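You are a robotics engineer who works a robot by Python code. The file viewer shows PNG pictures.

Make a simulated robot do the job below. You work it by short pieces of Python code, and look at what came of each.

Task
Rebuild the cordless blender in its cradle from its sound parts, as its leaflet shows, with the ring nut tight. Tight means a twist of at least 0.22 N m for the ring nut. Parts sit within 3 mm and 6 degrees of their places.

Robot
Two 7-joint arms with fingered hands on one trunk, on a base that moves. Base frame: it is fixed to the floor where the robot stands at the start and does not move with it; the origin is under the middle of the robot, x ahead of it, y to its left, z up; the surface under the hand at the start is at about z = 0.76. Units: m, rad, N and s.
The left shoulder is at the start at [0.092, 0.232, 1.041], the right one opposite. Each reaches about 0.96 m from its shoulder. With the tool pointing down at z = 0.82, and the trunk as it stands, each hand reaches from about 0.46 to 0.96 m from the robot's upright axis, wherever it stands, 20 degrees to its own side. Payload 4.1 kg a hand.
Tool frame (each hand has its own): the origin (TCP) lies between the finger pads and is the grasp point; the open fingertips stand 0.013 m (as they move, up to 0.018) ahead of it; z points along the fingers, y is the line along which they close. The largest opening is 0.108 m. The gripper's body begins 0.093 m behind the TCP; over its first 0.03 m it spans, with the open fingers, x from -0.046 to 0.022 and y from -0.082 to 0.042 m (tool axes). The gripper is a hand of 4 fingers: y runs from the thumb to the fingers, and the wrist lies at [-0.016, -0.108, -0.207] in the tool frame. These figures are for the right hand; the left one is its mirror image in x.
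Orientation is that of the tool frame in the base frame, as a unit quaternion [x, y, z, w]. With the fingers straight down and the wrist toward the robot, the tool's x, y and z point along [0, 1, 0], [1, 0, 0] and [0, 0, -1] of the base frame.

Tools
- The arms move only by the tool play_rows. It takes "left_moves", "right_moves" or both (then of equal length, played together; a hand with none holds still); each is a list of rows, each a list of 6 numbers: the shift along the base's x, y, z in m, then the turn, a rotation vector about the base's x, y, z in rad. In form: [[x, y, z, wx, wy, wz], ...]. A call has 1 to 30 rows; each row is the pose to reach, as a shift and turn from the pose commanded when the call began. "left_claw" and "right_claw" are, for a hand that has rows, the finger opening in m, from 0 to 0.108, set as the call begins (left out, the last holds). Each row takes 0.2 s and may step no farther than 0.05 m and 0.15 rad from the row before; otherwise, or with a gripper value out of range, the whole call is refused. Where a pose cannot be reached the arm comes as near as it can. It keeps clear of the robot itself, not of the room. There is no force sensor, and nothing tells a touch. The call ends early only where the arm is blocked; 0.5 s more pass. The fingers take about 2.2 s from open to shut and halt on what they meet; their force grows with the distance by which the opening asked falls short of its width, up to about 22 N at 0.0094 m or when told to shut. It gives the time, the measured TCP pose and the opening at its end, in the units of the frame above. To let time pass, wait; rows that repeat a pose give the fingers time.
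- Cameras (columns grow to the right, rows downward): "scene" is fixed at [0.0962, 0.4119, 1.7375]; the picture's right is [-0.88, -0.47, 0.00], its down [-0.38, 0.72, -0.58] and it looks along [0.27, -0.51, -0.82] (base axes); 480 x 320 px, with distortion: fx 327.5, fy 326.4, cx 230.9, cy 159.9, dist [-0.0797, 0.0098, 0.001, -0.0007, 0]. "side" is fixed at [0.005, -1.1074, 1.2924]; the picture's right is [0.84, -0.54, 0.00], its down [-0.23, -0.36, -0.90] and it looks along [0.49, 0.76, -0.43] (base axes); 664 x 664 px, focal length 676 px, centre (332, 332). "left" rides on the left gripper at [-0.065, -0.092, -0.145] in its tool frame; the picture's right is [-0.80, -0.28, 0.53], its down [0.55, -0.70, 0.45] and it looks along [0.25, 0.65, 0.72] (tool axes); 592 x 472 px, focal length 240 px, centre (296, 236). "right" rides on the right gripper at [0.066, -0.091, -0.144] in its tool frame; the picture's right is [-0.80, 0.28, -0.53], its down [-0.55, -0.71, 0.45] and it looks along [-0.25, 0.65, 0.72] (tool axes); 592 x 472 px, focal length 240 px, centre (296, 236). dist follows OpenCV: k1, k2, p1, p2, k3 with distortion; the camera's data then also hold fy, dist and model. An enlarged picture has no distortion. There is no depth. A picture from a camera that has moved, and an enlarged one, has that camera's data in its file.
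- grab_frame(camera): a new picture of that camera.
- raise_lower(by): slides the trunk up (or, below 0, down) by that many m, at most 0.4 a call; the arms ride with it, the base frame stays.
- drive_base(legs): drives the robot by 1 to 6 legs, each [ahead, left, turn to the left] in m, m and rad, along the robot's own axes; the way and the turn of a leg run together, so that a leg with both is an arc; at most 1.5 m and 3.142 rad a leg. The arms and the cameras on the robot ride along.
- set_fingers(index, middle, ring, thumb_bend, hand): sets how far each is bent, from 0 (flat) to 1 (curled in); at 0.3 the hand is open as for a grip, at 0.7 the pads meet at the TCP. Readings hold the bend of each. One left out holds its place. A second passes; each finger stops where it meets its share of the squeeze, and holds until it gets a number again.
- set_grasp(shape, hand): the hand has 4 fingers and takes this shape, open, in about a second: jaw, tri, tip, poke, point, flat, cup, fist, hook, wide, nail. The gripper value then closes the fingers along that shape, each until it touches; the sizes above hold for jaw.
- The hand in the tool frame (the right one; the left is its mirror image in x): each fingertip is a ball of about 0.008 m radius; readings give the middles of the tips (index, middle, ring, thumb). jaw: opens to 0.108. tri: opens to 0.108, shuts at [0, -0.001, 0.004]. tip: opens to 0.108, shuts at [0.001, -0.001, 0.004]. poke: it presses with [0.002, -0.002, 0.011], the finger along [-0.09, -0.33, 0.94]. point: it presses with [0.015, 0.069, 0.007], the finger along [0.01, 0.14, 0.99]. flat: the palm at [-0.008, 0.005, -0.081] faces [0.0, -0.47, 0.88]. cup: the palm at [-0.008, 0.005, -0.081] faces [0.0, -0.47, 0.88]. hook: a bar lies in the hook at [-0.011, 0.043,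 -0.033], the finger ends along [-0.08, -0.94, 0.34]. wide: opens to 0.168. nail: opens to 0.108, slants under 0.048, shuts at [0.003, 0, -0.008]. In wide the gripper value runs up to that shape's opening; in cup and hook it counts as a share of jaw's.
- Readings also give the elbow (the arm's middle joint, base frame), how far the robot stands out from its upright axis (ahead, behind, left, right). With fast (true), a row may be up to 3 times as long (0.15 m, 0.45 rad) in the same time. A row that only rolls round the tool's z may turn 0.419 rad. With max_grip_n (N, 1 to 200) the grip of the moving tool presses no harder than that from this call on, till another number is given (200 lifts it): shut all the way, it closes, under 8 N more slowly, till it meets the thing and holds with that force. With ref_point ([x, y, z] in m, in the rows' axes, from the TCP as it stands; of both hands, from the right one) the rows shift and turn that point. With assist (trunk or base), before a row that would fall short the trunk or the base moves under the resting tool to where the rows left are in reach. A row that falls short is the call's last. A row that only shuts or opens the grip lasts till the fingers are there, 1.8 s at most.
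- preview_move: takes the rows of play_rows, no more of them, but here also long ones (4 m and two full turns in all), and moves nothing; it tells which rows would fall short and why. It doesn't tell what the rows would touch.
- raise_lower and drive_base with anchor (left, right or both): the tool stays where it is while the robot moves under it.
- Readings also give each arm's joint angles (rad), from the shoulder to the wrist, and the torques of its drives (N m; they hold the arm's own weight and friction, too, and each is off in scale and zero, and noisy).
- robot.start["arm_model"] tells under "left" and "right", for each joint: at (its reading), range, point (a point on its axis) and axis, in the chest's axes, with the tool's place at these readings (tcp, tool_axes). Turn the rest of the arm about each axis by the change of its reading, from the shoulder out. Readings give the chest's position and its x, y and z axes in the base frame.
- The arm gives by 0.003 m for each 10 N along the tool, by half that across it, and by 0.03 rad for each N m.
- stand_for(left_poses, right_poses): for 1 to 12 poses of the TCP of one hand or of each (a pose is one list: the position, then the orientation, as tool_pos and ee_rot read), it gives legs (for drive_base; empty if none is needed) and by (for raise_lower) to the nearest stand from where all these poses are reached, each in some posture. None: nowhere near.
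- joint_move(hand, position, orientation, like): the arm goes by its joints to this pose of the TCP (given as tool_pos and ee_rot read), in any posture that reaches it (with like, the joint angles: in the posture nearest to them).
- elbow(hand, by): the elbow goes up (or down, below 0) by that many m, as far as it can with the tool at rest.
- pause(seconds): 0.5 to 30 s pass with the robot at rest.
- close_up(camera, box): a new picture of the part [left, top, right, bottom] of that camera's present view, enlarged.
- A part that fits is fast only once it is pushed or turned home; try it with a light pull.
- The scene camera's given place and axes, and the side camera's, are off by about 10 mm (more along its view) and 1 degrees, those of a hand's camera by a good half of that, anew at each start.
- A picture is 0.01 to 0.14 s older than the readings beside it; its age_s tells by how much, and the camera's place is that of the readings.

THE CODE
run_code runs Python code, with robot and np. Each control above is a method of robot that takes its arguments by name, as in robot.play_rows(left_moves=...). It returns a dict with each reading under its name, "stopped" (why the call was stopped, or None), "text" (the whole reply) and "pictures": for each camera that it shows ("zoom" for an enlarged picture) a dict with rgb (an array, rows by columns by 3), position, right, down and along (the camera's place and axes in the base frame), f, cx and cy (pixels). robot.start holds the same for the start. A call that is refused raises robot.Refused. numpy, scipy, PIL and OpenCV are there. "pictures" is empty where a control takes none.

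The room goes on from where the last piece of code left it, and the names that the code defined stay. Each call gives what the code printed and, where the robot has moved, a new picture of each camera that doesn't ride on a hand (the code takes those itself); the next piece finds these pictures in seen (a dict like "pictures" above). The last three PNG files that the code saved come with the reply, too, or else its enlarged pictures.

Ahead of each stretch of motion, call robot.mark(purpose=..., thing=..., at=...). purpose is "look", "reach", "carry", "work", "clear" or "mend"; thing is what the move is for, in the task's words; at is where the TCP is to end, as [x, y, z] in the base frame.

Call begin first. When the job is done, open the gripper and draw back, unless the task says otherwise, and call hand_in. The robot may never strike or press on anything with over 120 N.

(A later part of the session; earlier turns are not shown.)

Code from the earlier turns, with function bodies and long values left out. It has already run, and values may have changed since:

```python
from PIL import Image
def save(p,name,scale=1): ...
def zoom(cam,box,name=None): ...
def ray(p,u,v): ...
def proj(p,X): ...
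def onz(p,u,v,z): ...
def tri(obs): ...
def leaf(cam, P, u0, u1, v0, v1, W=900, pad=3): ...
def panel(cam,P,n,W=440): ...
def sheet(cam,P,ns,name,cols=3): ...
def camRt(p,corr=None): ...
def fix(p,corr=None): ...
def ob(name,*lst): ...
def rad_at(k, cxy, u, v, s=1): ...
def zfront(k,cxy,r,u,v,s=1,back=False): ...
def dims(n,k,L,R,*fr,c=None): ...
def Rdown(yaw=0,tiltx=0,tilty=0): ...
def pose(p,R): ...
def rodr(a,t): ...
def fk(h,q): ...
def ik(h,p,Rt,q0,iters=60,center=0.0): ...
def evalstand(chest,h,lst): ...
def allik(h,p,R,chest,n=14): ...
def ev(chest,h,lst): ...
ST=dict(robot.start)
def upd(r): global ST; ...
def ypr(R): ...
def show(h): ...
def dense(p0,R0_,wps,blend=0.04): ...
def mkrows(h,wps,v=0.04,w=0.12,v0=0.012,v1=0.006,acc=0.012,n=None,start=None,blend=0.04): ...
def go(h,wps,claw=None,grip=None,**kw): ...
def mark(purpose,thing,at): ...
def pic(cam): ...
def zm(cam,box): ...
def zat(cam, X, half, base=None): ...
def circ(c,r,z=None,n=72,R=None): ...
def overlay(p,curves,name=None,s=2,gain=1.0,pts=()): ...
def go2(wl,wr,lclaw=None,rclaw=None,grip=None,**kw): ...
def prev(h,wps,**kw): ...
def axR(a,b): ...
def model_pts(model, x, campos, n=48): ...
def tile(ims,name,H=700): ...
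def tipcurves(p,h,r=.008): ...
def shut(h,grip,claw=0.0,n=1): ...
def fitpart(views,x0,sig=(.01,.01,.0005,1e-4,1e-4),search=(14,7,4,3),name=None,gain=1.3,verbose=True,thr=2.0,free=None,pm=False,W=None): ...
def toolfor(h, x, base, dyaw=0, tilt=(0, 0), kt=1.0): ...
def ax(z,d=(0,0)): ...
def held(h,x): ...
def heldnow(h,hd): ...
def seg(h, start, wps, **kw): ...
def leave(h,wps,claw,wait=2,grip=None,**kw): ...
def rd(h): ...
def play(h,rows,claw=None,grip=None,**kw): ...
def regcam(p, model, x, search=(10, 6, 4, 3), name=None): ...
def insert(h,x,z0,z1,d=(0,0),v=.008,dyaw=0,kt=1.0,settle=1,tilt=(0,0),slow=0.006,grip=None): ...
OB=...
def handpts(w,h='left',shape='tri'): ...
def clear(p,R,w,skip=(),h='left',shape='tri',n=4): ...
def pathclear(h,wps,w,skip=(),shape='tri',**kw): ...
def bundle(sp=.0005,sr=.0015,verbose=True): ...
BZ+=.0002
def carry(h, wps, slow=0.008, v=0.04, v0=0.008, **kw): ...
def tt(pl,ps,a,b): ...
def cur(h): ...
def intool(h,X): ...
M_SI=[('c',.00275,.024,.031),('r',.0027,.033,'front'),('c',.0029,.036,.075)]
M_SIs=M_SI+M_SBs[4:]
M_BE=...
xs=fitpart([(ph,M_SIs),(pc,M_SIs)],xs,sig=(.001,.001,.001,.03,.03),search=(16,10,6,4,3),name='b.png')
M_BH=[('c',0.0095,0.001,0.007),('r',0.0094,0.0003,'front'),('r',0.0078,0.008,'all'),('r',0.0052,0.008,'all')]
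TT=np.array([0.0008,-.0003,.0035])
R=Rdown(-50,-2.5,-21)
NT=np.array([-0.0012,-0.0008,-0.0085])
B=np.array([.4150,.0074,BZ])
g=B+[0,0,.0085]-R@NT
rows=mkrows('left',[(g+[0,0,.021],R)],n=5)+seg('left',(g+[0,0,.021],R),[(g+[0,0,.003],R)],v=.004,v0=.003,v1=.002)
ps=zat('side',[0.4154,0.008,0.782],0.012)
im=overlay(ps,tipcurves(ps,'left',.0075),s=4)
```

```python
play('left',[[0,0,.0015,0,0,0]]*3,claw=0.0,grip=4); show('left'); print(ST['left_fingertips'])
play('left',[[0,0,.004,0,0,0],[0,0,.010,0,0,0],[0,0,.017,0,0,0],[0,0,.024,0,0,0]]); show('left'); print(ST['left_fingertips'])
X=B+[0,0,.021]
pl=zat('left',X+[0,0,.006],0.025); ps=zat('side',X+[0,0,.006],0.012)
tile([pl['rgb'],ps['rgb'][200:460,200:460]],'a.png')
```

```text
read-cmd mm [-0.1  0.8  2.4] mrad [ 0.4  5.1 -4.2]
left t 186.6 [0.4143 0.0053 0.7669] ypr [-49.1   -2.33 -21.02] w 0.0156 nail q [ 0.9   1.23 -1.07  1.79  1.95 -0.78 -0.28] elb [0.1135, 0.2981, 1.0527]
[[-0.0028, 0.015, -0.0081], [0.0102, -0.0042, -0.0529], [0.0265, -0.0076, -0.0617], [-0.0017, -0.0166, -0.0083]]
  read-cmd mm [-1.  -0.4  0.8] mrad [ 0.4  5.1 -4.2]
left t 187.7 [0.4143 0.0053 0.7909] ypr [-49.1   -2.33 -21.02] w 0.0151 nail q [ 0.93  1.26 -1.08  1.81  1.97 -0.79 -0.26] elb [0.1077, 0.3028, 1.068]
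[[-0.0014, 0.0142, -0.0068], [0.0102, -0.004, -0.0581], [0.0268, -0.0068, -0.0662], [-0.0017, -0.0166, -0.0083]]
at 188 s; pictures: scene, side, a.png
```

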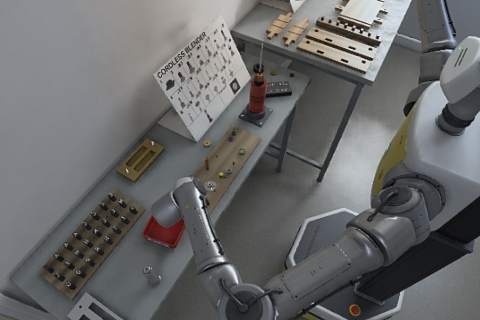

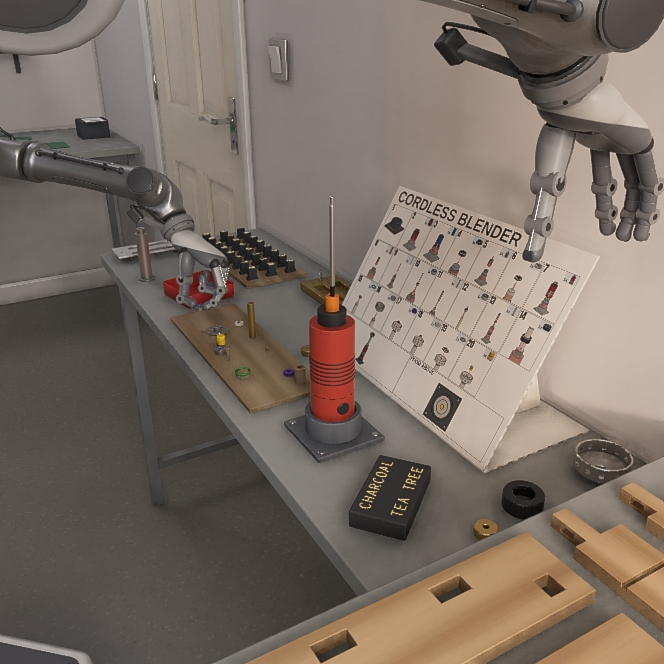

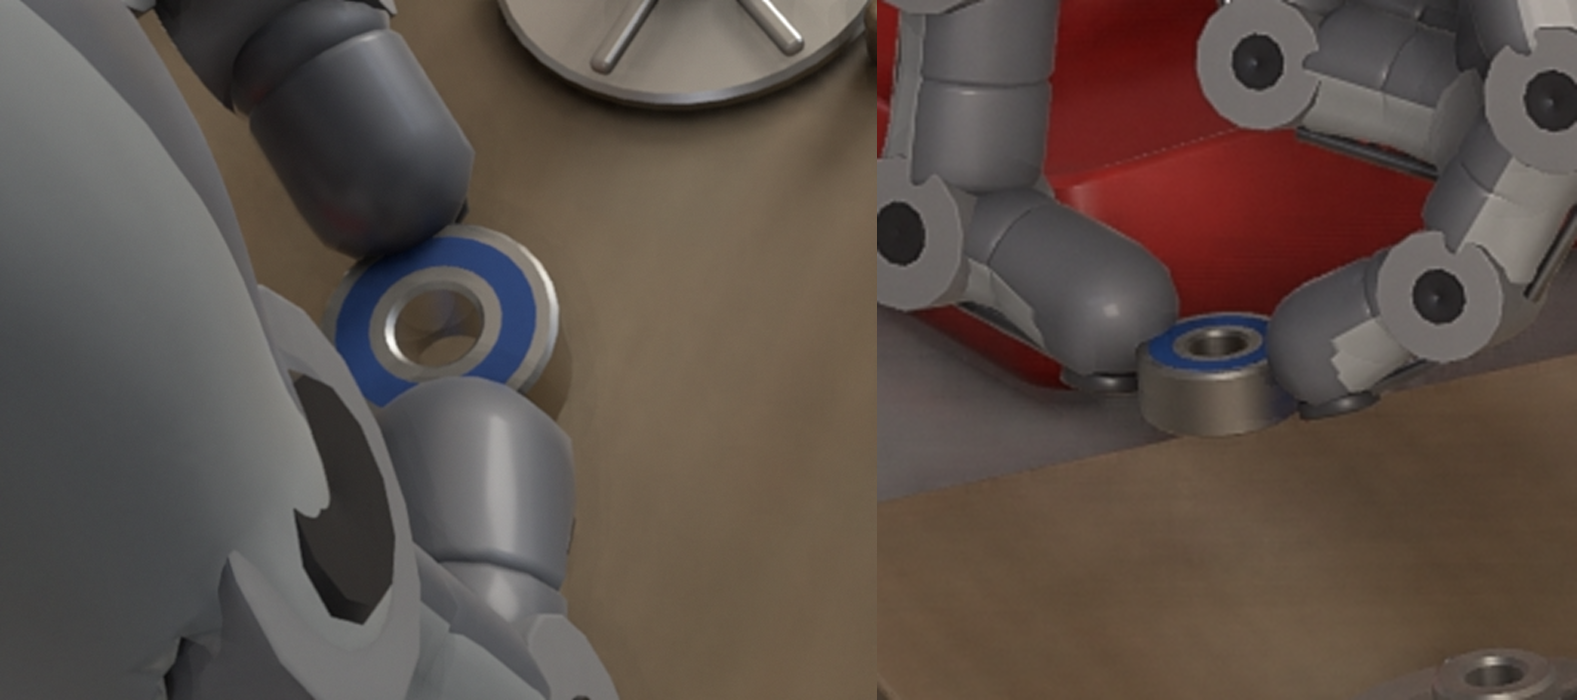

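```python
M_BL=[('r',0.0078,0.008,'all'),('r',0.0052,0.008,'all')]
xh=fitpart([(pl,M_BL),(ps,M_BH)],np.r_[X+[0.001,0,-.001],0,0],sig=(.002,.002,.002,.1,.1),search=(14,10,6,4,3),name='a.png')
print(intool('left',xh)); hd0=held('left',xh); print(hd0)
pl0,ps0=pl,ps
print(OB)
```

```text
fit [0.4158 0.0077 0.7889] tilt deg [-2.59 -0.61] med px [('left', 1.72, 63), ('side', 1.36, 116)]
[ 3.8 -1.   0.3  3.2 -0.9  0.8]
(array([ 0.0032, -0.0009,  0.0008]), array([-0.3968,  0.0192, -0.9177]))
{'stand': (array([ 0.4543, -0.2997]), 0.009, 0.7935), 'spacer': (array([ 0.4624, -0.1135]), 0.006, 0.8342), 'cap': (array([ 0.4038, -0.1086]), 0.0065, 0.7835), 'bearA': (array([0.4144, 0.0079]), 0.0095, 0.7765), 'bearB': (array([ 0.3885, -0.1389]), 0.0095, 0.7765), 'blade': (array([ 0.4187, -0.0559]), 0.02, 0.771), 'washer': (array([ 0.465 , -0.0512]), 0.008, 0.775), 'seal': (array([ 0.4507, -0.2691]), 0.009, 0.774), 'oring': (array([ 0.3868, -0.2344]), 0.013, 0.7772), 'brass1': (array([ 0.5218, -0.2107]), 0.012, 0.771), 'tube': (array([0.4029, 0.2942]), 0.0125, 0.877), 'pegm': (array([ 0.4598, -0.1747]), 0.0025, np.float64(0.7754457472600841)), 'pegc': (array([ 0.3923, -0.1106]), 0.0025, np.float64(0.7743889992252184)), 'pegb': (array([ 0.3952, -0.0484]), 0.0025, np.float64(0.7740317014784419)), 'stack': (array([ 0.4279, -0.4391]), 0.039, 0.8), 'stack3': (array([ 0.4282, -0.4386]), 0.03, 0.931), 'neck': (array([ 0.4282, -0.4386]), 0.019, 0.949), 'coupin': (array([ 0.4283, -0.4381]), 0.0086, 0.968), 'shaftin': (array([ 0.4282, -0.4379]), 0.006, 1.094)}
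at 188 s; pictures: a.png
```

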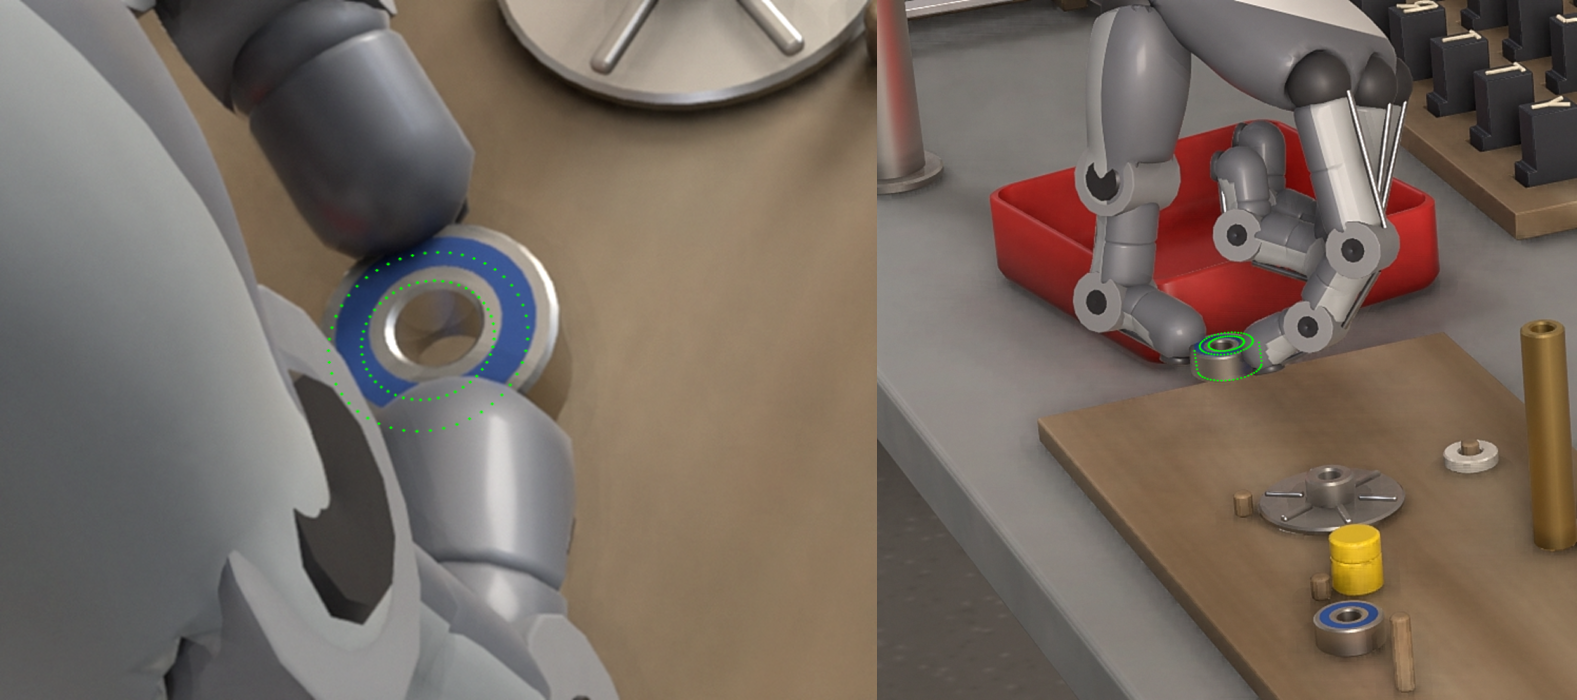

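```python
def chan(p,f):
    q=dict(p); a=p['rgb'].astype(float); v=np.clip(f(a[...,0],a[...,1],a[...,2]),0,255).astype(np.uint8); q['rgb']=np.dstack([v]*3); return q
blue=lambda p: chan(p,lambda r,g,b:(b-r-12)/(b+10)*500)
def fitbear(pl,ps,x0,sig=(.003,.003,.003,.15,.15),search=(24,16,10,6,4,3),name='a.png',ML=M_BL):
    y=fitpart([(blue(pl),ML),(blue(ps),M_BL)],x0,sig=sig,search=search)
    cv_=lambda p:[model_pts(M_BE,y,fix(p)['position'])[0]]
    a=overlay(pl,cv_(pl),s=1.5); b=overlay(ps,cv_(ps),s=3)
    u,v=(proj(fix(ps),y[:3])*3).astype(int); u=np.clip(u,400,b.shape[1]-400); v=np.clip(v,400,b.shape[0]-400)
    tile([a,b[v-400:v+400,u-400:u+400]],name); return y
xh=fitbear(pl,ps,np.r_[.4152,.0068,.7885,0,0]); print(intool('left',xh)); hd0=held('left',xh); print(hd0)
```

```text
fit [0.4152 0.0064 0.7895] tilt deg [-0.74  0.17] med px [('left', 0.41, 83), ('side', 1.35, 84)]
[ 2.4 -0.4  0.2  1.8 -0.3  0.8]
(array([ 0.0018, -0.0003,  0.0008]), array([-0.3658,  0.0301, -0.9302]))
at 188 s; pictures: a.png
```

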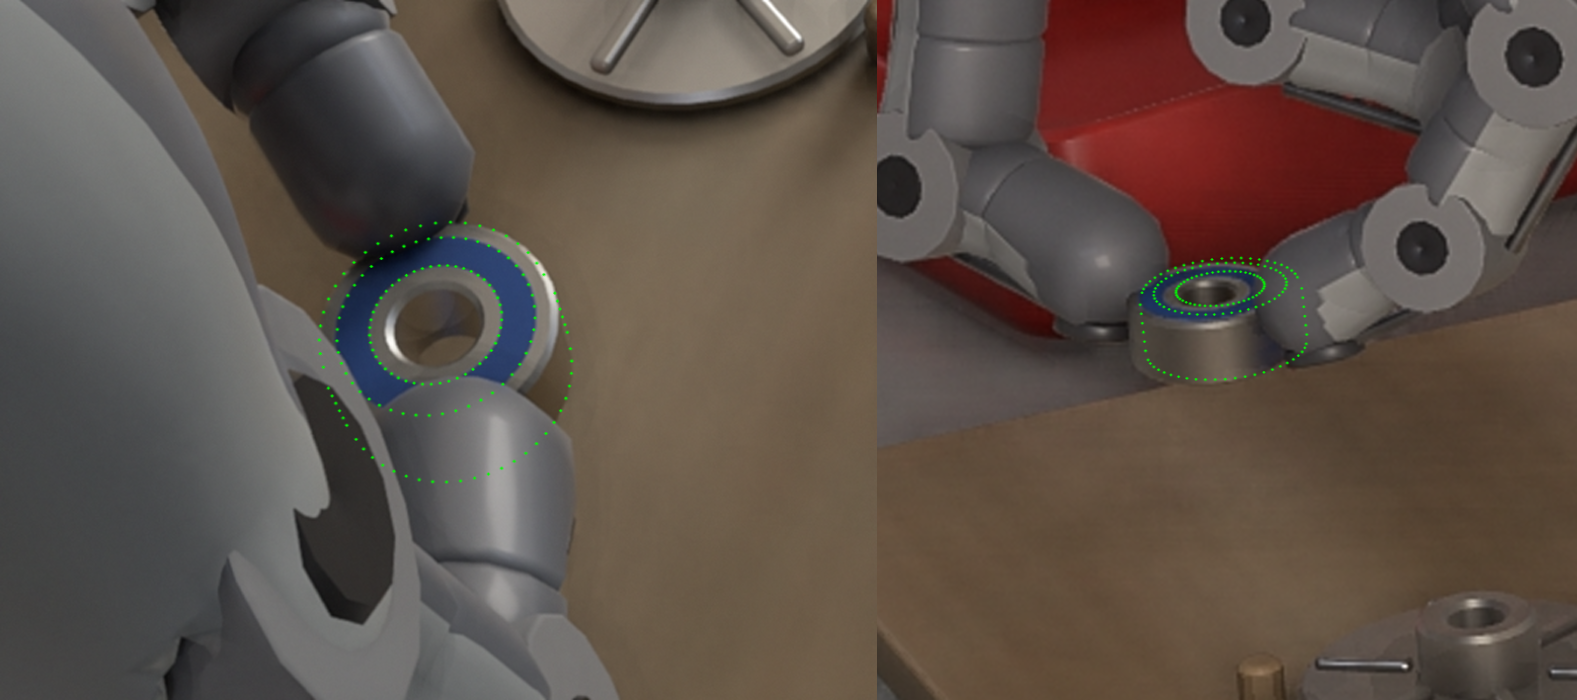

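```python
ps=zat('side',ax(1.03),.085); pc=zat('scene',ax(1.03),.09)
print(M_SI,M_SIs,xs)
xs2=fitpart([(ps,M_SIs),(pc,M_SIs[:1])],xs,sig=(.0005,.0005,.0005,.02,.02),search=(6,4,3),name='a.png')
top=xs2[:3]+.146*axR(xs2[3],xs2[4])[:,2]; print(top)
w=toolfor('left',xh,ax(1.104)); w2=toolfor('left',xh,ax(.9675))
print(w,w2)
p0,R=cur('left')
wps=[(p0+[0,0,.09],R,.06),(w[0]+[0,.10,.012],w[1],.06),(w[0]+[0,0,.012],w[1],.01),w]
prev('left',wps+[w2],v=.05)
OB.pop('bearA',None); pathclear('left',wps,.015,shape='nail')
```

```text
[('c', 0.00275, 0.024, 0.031), ('r', 0.0027, 0.033, 'front'), ('c', 0.0029, 0.036, 0.075)] [('c', 0.00275, 0.024, 0.031), ('r', 0.0027, 0.033, 'front'), ('c', 0.0029, 0.036, 0.075), ('c', 0.0029, 0.076, 0.108), ('c', 0.0022, 0.138, 0.144), ('r', 0.0021, 0.146, 'back')] [ 0.4288 -0.4375  0.9479  0.0003  0.001 ]
fit [ 0.4289 -0.4374  0.9479] tilt deg [-0.71 -1.05] med px [('side', 0.43, 184), ('scene', 0.65, 12)]
[ 0.427  -0.4401  1.0939]
(array([ 0.4273, -0.439 ,  1.1054]), array([[ 0.7105,  0.6546, -0.2582],
       [ 0.6012, -0.7554, -0.2608],
       [-0.3658,  0.0301, -0.9302]])) (array([ 0.4273, -0.439 ,  0.9689]), array([[ 0.7105,  0.6546, -0.2582],
       [ 0.6012, -0.7554, -0.2608],
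       [-0.3658,  0.0301, -0.9302]]))
every row is in reach
left fingertips at the last pose, as now bent (base frame): [[0.437, -0.449, 0.976], [0.447, -0.415, 1.019], [0.459, -0.401, 1.02], [0.418, -0.425, 0.977]]
path clearance (3, 'shaftin', array([ 0.427, -0.439,  1.106]))
at 188 s; pictures: scene, side, a.png
```

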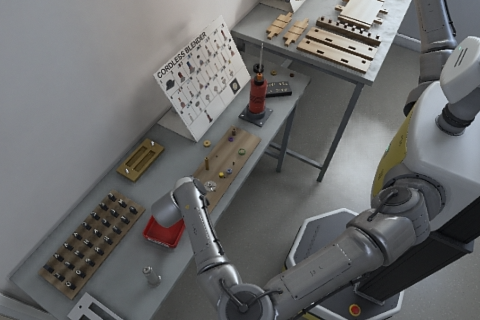

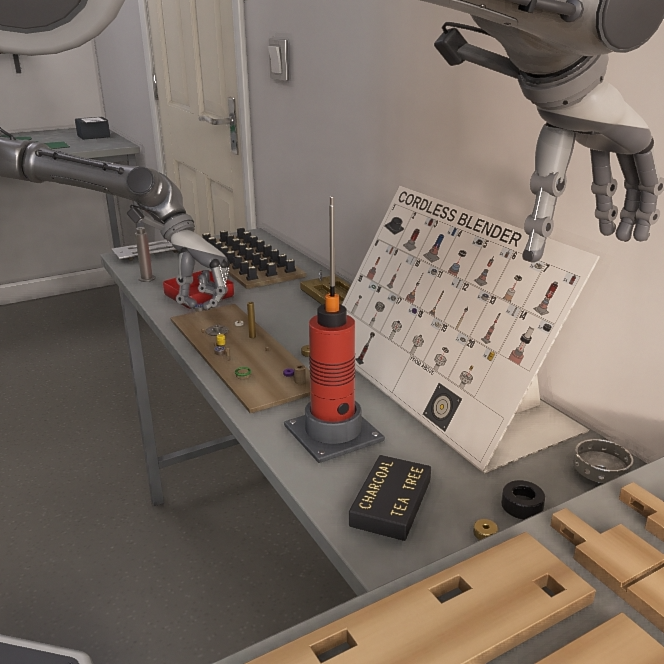

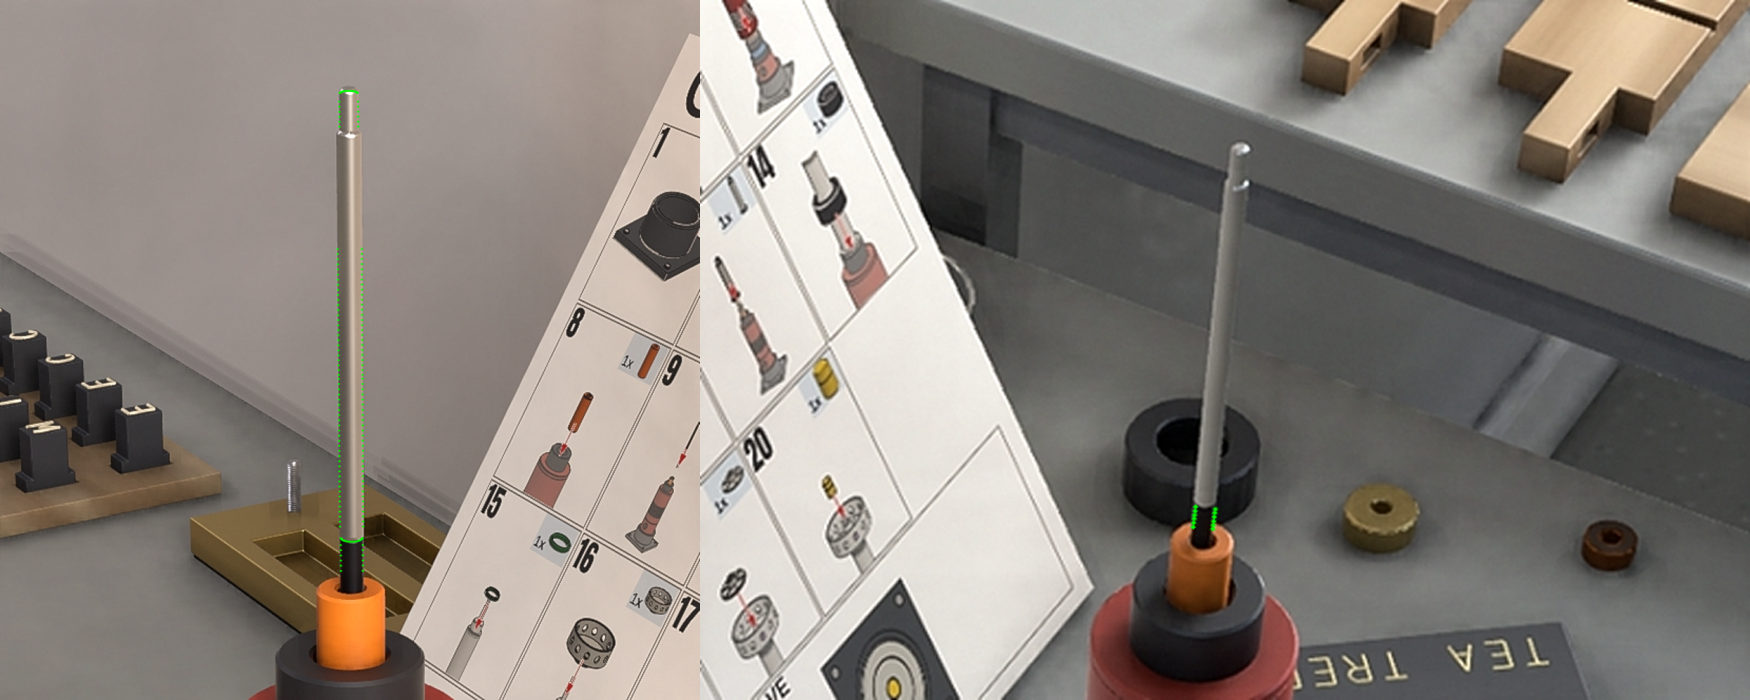

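```python
xs2=fitpart([(ps,M_SIs),(pc,M_SIs)],xs,sig=(.0005,.0005,.0005,.02,.02),search=(6,4,3))
top=xs2[:3]+.146*axR(xs2[3],xs2[4])[:,2]; print(top)
w=toolfor('left',xh,np.r_[top[:2],1.101])
mark('carry','bearing',w2[0])
wps=[(p0+[0,0,.09],R,.06),(w[0]+[0,.10,.016],w[1],.06),(w[0]+[0,0,.016],w[1],.008),w]
carry('left',wps,slow=.006,v=.04)
xh=heldnow('left',hd0)
pl=zat('left',xh[:3],0.025); ps=zat('side',xh[:3],0.012)
xh=fitbear(pl,ps,xh,search=(14,10,6,4,3)); print(intool('left',xh),ST['left_fingertips'])
```

```text
fit [ 0.4287 -0.4375  0.9479] tilt deg [0.03 0.  ] med px [('side', 0.45, 184), ('scene', 0.52, 184)]
[ 0.4288 -0.4375  1.0939]
  read-cmd mm [-1.   0.6  1.6] mrad [-0.6  2.2  3.3]
left t 193.3 [ 0.4279 -0.4386  1.1024] ypr [-49.09  -1.72 -21.47] w 0.0 nail q [ 1.75  0.56 -1.15  1.6   1.7  -0.98  0.73] elb [0.2748, 0.018, 1.2199]
fit [ 0.4288 -0.4375  1.101 ] tilt deg [0. 0.] med px [('left', None, 0), ('side', None, 0)]
[ 2.1  0.3  1.2  1.8 -0.3  0.8] [[-0.0038, 0.0051, -0.0068], [0.0094, -0.0036, -0.0601], [0.0275, -0.0059, -0.0685], [-0.0011, -0.0077, -0.009]]
at 193 s; pictures: scene, side, a.png
```

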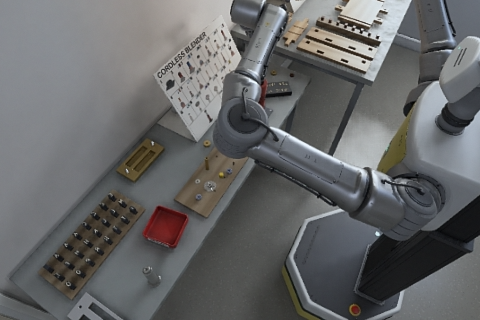

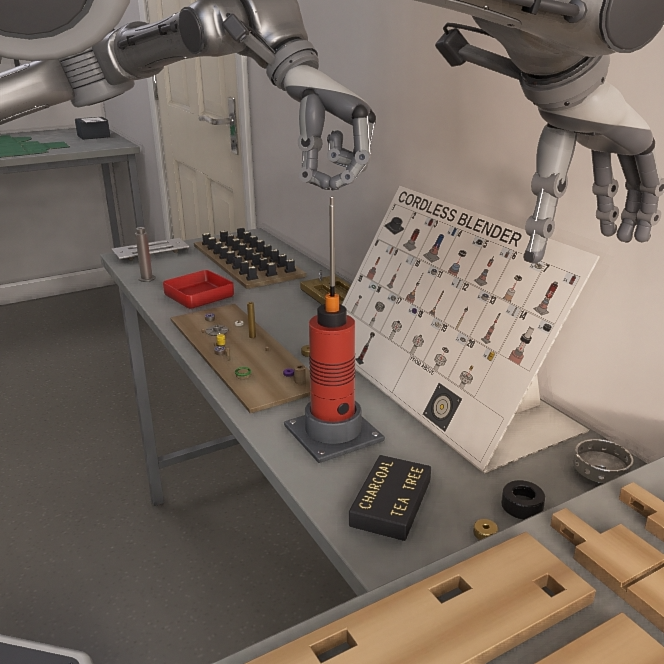

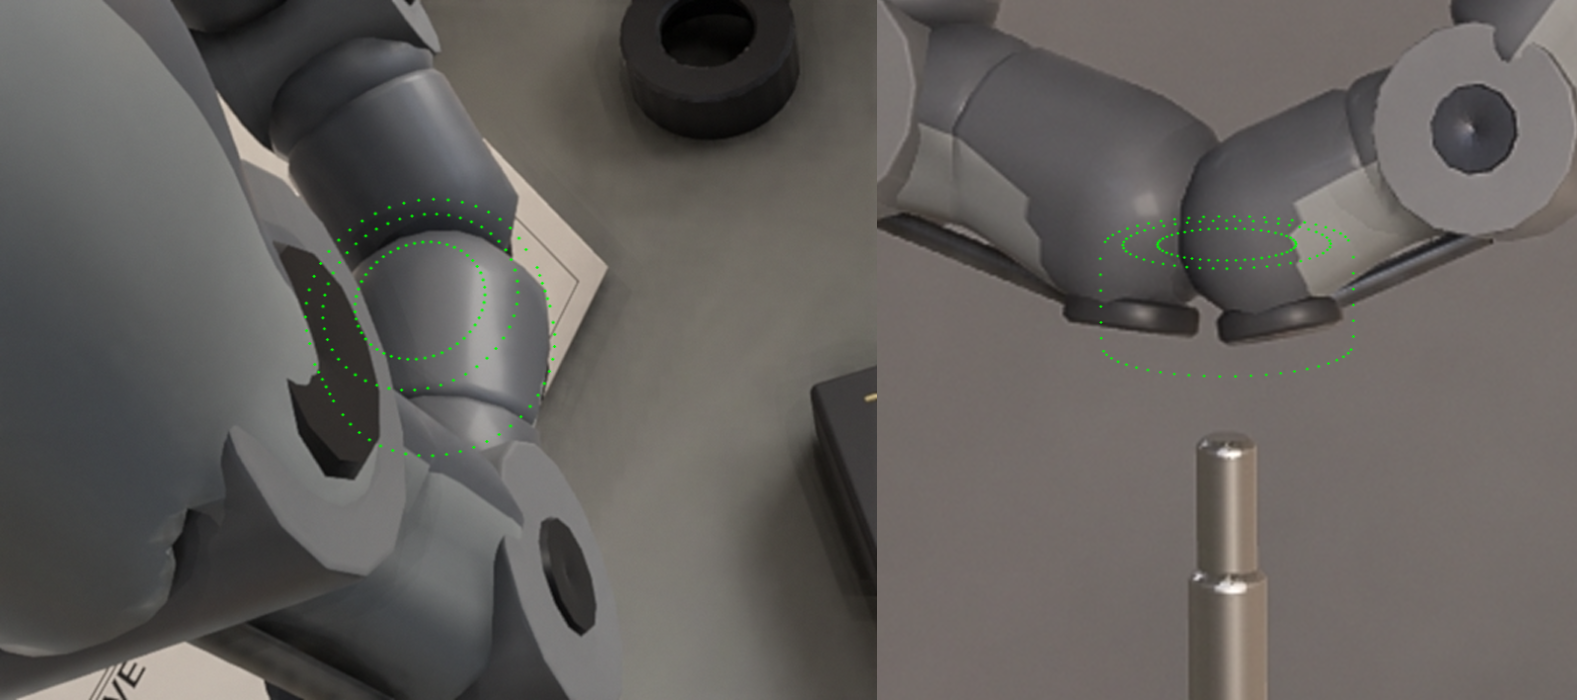

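```python
ps=zat('side',[.42,-.06,.78],0.06); pc=zat('scene',[.42,-.06,.78],0.07)
tile([ps['rgb'],pc['rgb']],'a.png')
x=fitpart([(blue(ps),M_BL),(blue(pc),M_BL)],np.r_[.416,.006,BZ,0,0],sig=(.005,.005,.0005,.02,.02),search=(24,16,10,6,4,3))
tile([overlay(p,[model_pts(M_BE,x,fix(p)['position'])[0]]) for p in (ps,pc)],'b.png')
```

```text
fit [0.417  0.0047 0.7683] tilt deg [-0.01  0.07] med px [('side', 0.51, 23), ('scene', 1.12, 26)]
at 193 s; pictures: a.png, b.png
```

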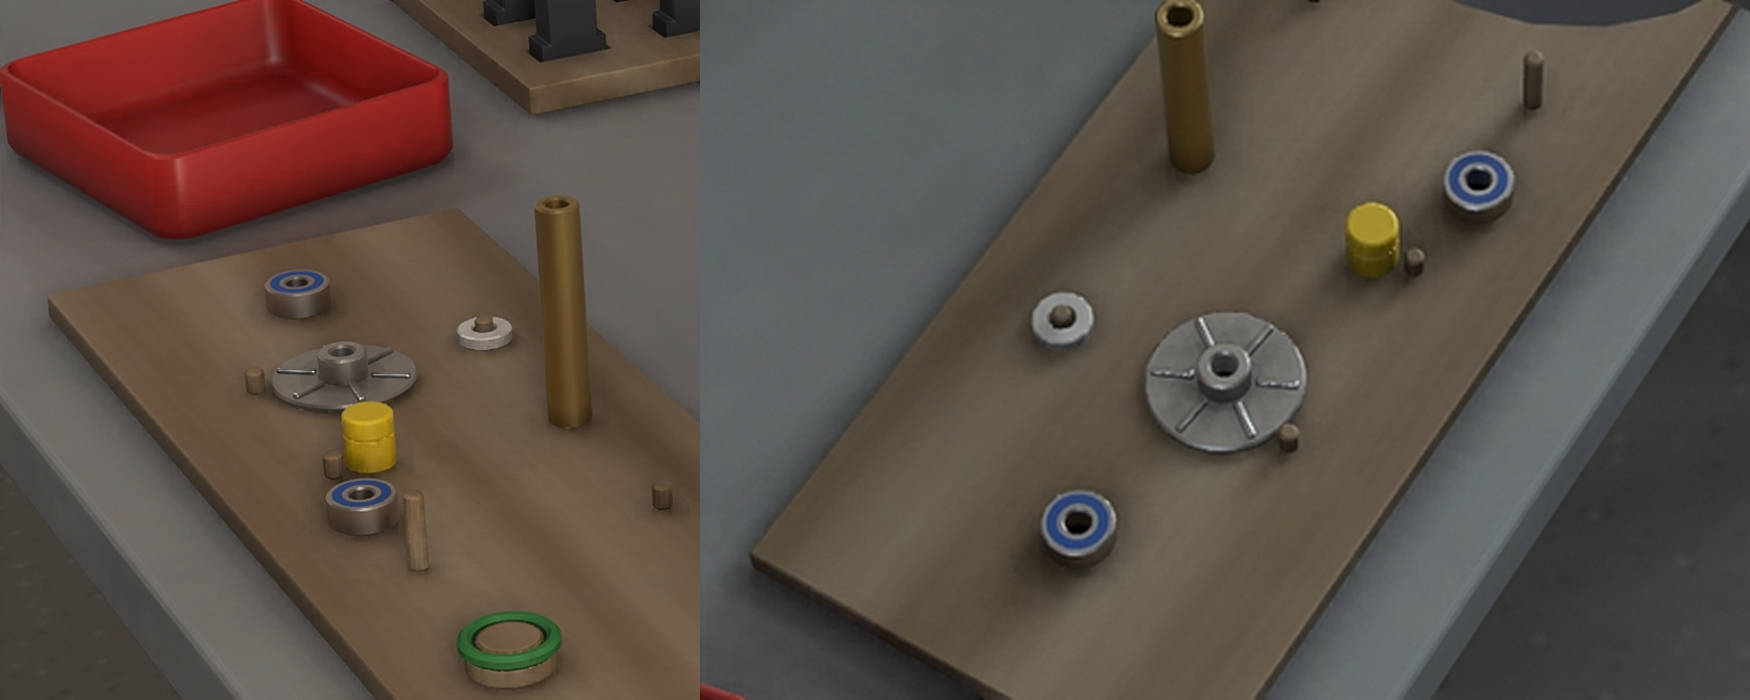

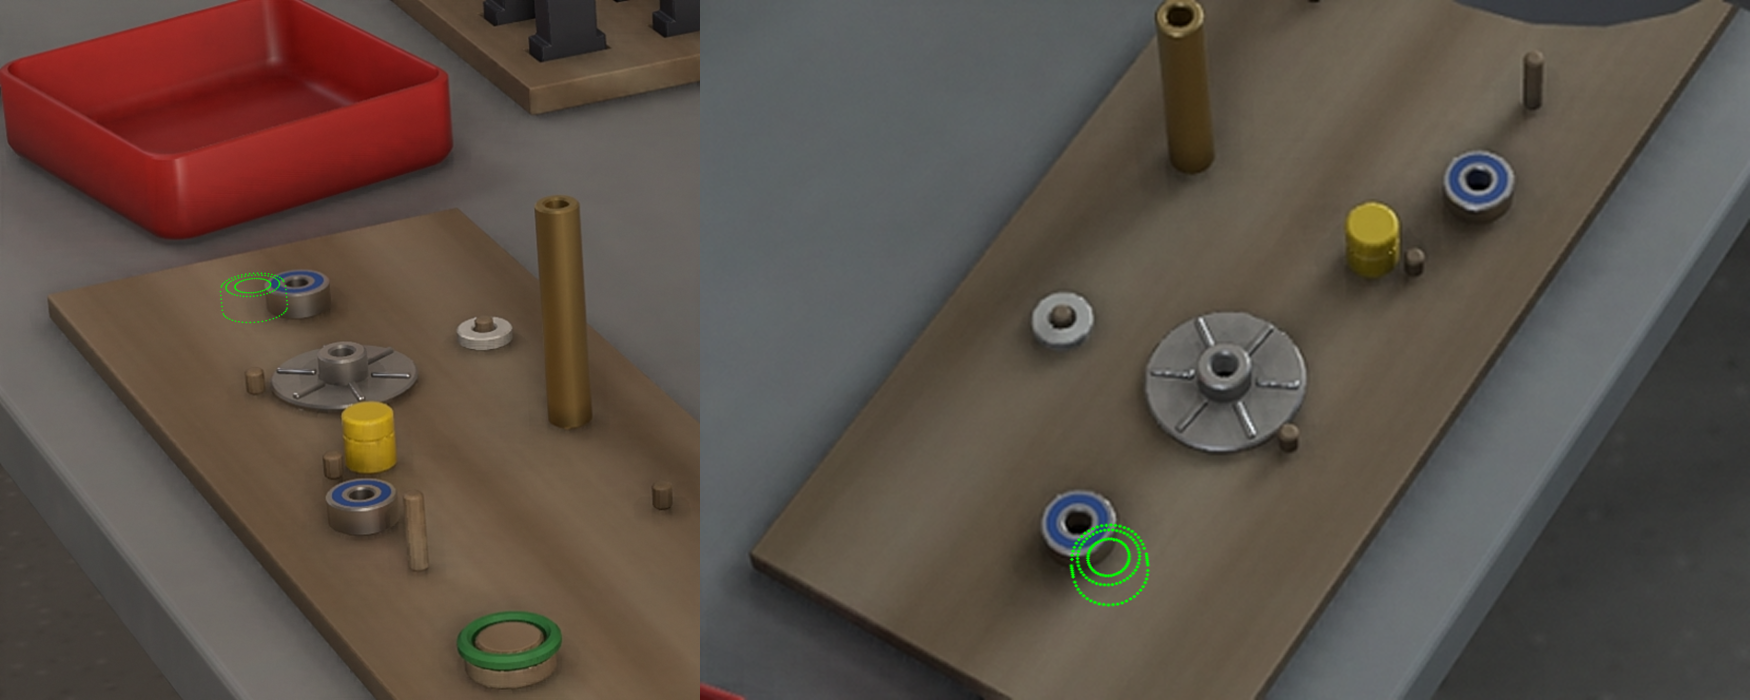

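```python
x=fitpart([(blue(ps),M_BL),(blue(pc),M_BL)],np.r_[.429,.002,BZ,0,0],sig=(.005,.005,.0005,.02,.02),search=(24,16,10,6,4,3))
tile([overlay(p,[model_pts(M_BE,x,fix(p)['position'])[0]]) for p in (ps,pc)],'b.png')
R=Rdown(-50,0,0); NT=np.array([-0.0012,-0.0008,0])
g=np.r_[x[:2],BZ+.0035]-R@NT
p0,R0=cur('left')
wps=[(p0+[0,.0,.012],R0,.01),(p0+[0,.09,.012],R0,.06),(g+[0,0,.10],R,.06),(g+[0,0,.016],R)]
prev('left',wps,v=.05); pathclear('left',wps[1:],.03,shape='nail',skip=('shaftin',))
print(len(mkrows('left',wps,v=.045,v1=.004)))
```

```text
fit [ 0.429  -0.0002  0.7684] tilt deg [0.13 0.15] med px [('side', 0.22, 96), ('scene', 0.16, 96)]
every row is in reach
left fingertips at the last pose, as now bent (base frame): [[0.431, -0.007, 0.795], [0.435, 0.009, 0.848], [0.447, 0.022, 0.856], [0.424, 0.005, 0.797]]
path clearance (15, 'blade', array([0.43 , 0.   , 0.789]))
17
at 193 s; pictures: scene, side, b.png
```

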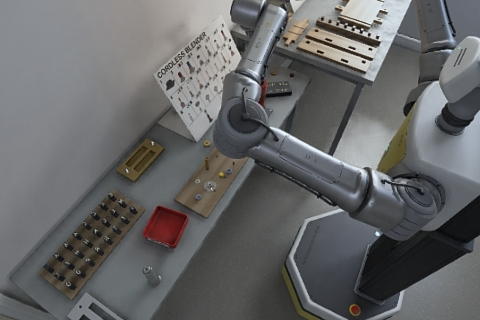

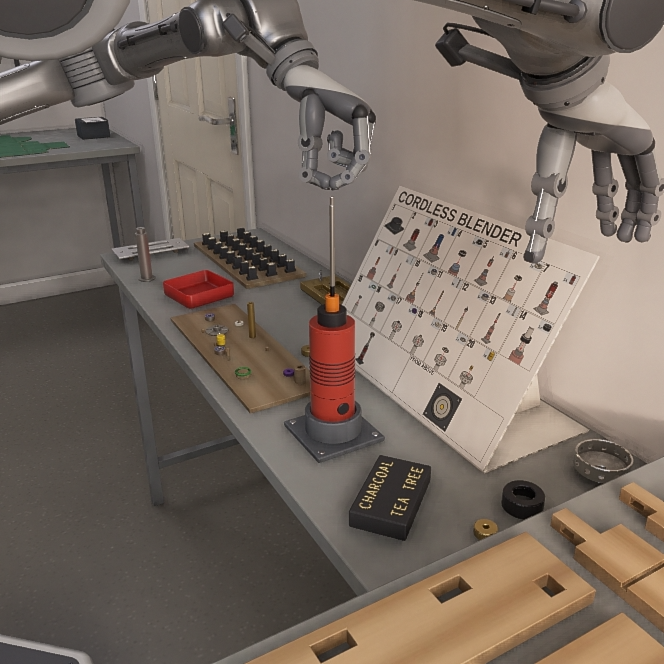

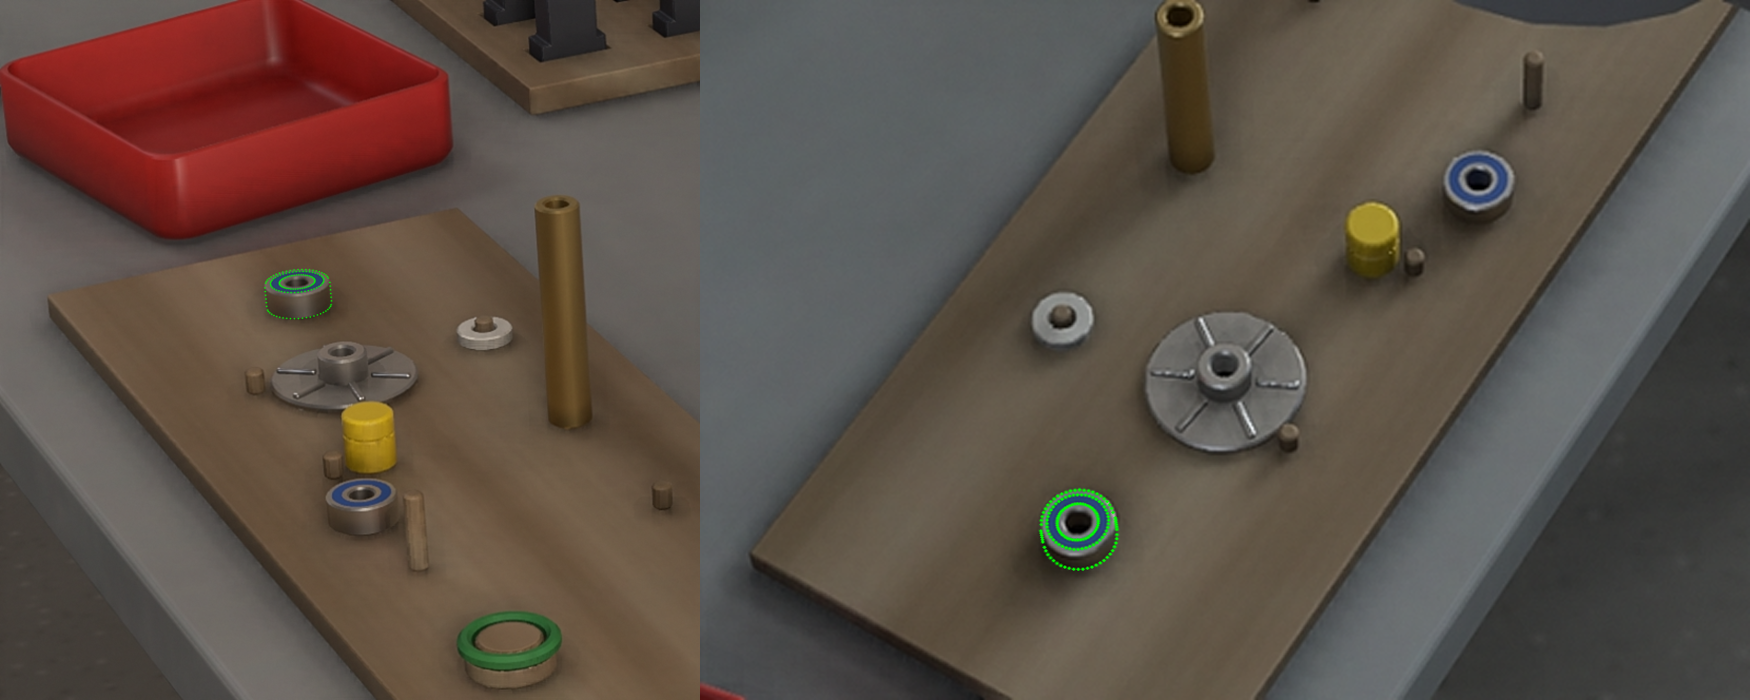

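```python
mark('mend','bearing',g)
wps=[(p0+[0,.02,.010],R0,.02),(p0+[0,.10,.010],R0,.06),(g+[0,0,.10],R,.06),(g+[0,0,.012],R)]
rows=mkrows('left',wps[:-1]+[(g+[0,0,.018],R)],v=.045,v0=.008,v1=.004)+seg('left',(g+[0,0,.018],R),wps[-1:],v=.003,v0=.003,v1=.002)
play('left',rows,claw=.029,grip=22); show('left'); print(ST['left_fingertips'])
pl=zat('left',x[:3]+[0,0,.008],0.03); ps=zat('side',x[:3]+[0,0,.012],0.012)
x1=fitpart([(blue(pl),M_BL)],x,sig=(.003,.003,1e-5,1e-4,1e-4),search=(16,10,6,4,3)); print(intool('left',x1+[0,0,.008,0,0]))
def sidecrop(ps,X,curves=(),half=450,s=4):
    b=overlay(ps,list(curves),s=s); u,v=(proj(fix(ps),np.array(X[:3]))*s).astype(int); u=np.clip(u,half,b.shape[1]-half); v=np.clip(v,half,b.shape[0]-half)
    return b[v-half:v+half,u-half:u+half]
tile([overlay(pl,tipcurves(pl,'left',.0075)+[model_pts(M_BE,x1,fix(pl)['position'])[0]],s=1.5),sidecrop(ps,x[:3]+[0,0,.012],tipcurves(ps,'left',.0075))],'a.png')
```

```text
read-cmd mm [ 0.  -0.3  1.9] mrad [ 2.1 -0.7 -1.3]
left t 198.2 [0.4304 0.     0.7837] ypr [-50.02   0.01  -0.  ] w 0.0285 nail q [ 1.03  1.29 -1.3   2.03  1.28 -0.63  0.17] elb [0.1136, 0.3005, 1.0877]
[[-0.0011, 0.0224, -0.0065], [0.0084, -0.0037, -0.0515], [0.0266, -0.0063, -0.0598], [0.0001, -0.0225, -0.0085]]
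fit [ 0.4296 -0.0008  0.7684] tilt deg [0.13 0.15] med px [('left', 0.15, 91)]
[-1.2 -0.6  8.1 -1.1  0.1  7.3]
at 198 s; pictures: scene, side, a.png
```

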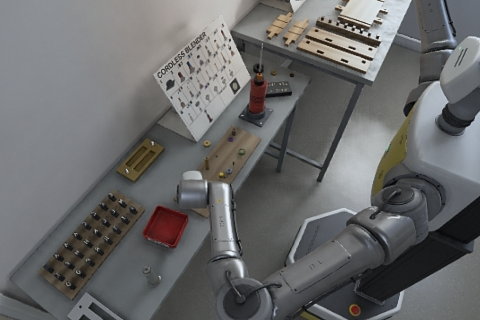

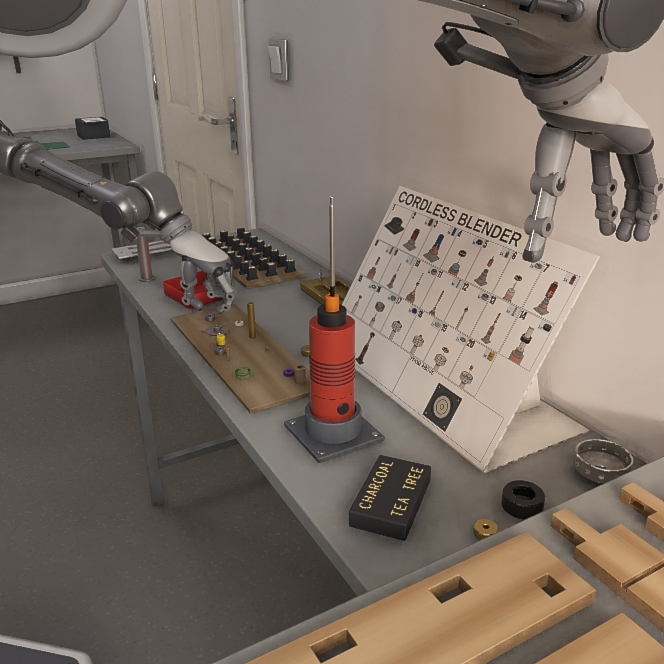

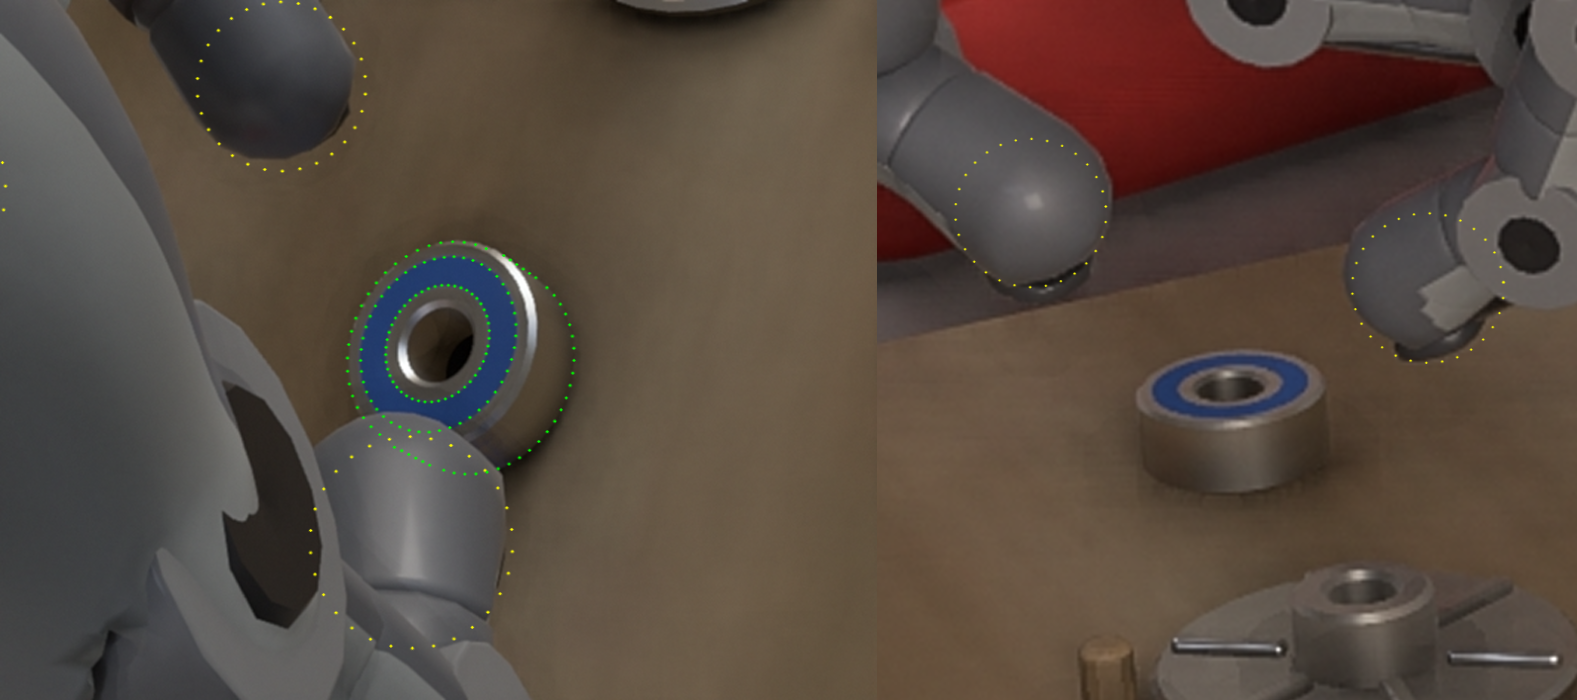

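```python
p0,R=cur('left')
g=p0+[0,0,-.0126]-.0004*R[:,0]
go('left',[(g,R)],v=.004,v0=.004,v1=.002)
shut('left',8)
def look2(X,name='a.png',hl=.022,tips=False):
    pl=zat('left',X,hl); ps=zat('side',X,0.012)
    tile([overlay(pl,tipcurves(pl,'left',.0075) if tips else [],s=1.5),sidecrop(ps,X,half=380)],name); return pl,ps
pl,ps=look2(x[:3]+[0,0,.008])
```

```text
read-cmd mm [-0.8  1.  -0.1] mrad [ 2.1 -0.7 -1.3]
left t 199.3 [ 0.4301 -0.0003  0.7711] ypr [-50.02   0.01  -0.  ] w 0.0285 nail q [ 1.01  1.27 -1.31  2.01  1.25 -0.62  0.17] elb [0.1166, 0.3013, 1.0776]
  read-cmd mm [-0.8  0.6  1.6] mrad [ 2.1 -0.7 -1.3]
left t 200.6 [ 0.4301 -0.0003  0.7711] ypr [-50.02   0.01  -0.  ] w 0.0136 nail q [ 1.01  1.27 -1.31  2.01  1.25 -0.62  0.17] elb [0.1162, 0.2967, 1.0807]
[[-0.0037, 0.013, -0.0079], [0.009, -0.004, -0.0543], [0.0276, -0.0066, -0.0633], [-0.0015, -0.0153, -0.0095]] [0.72, 0.95, 0.97, 0.3]
at 201 s; pictures: scene, side, a.png
```

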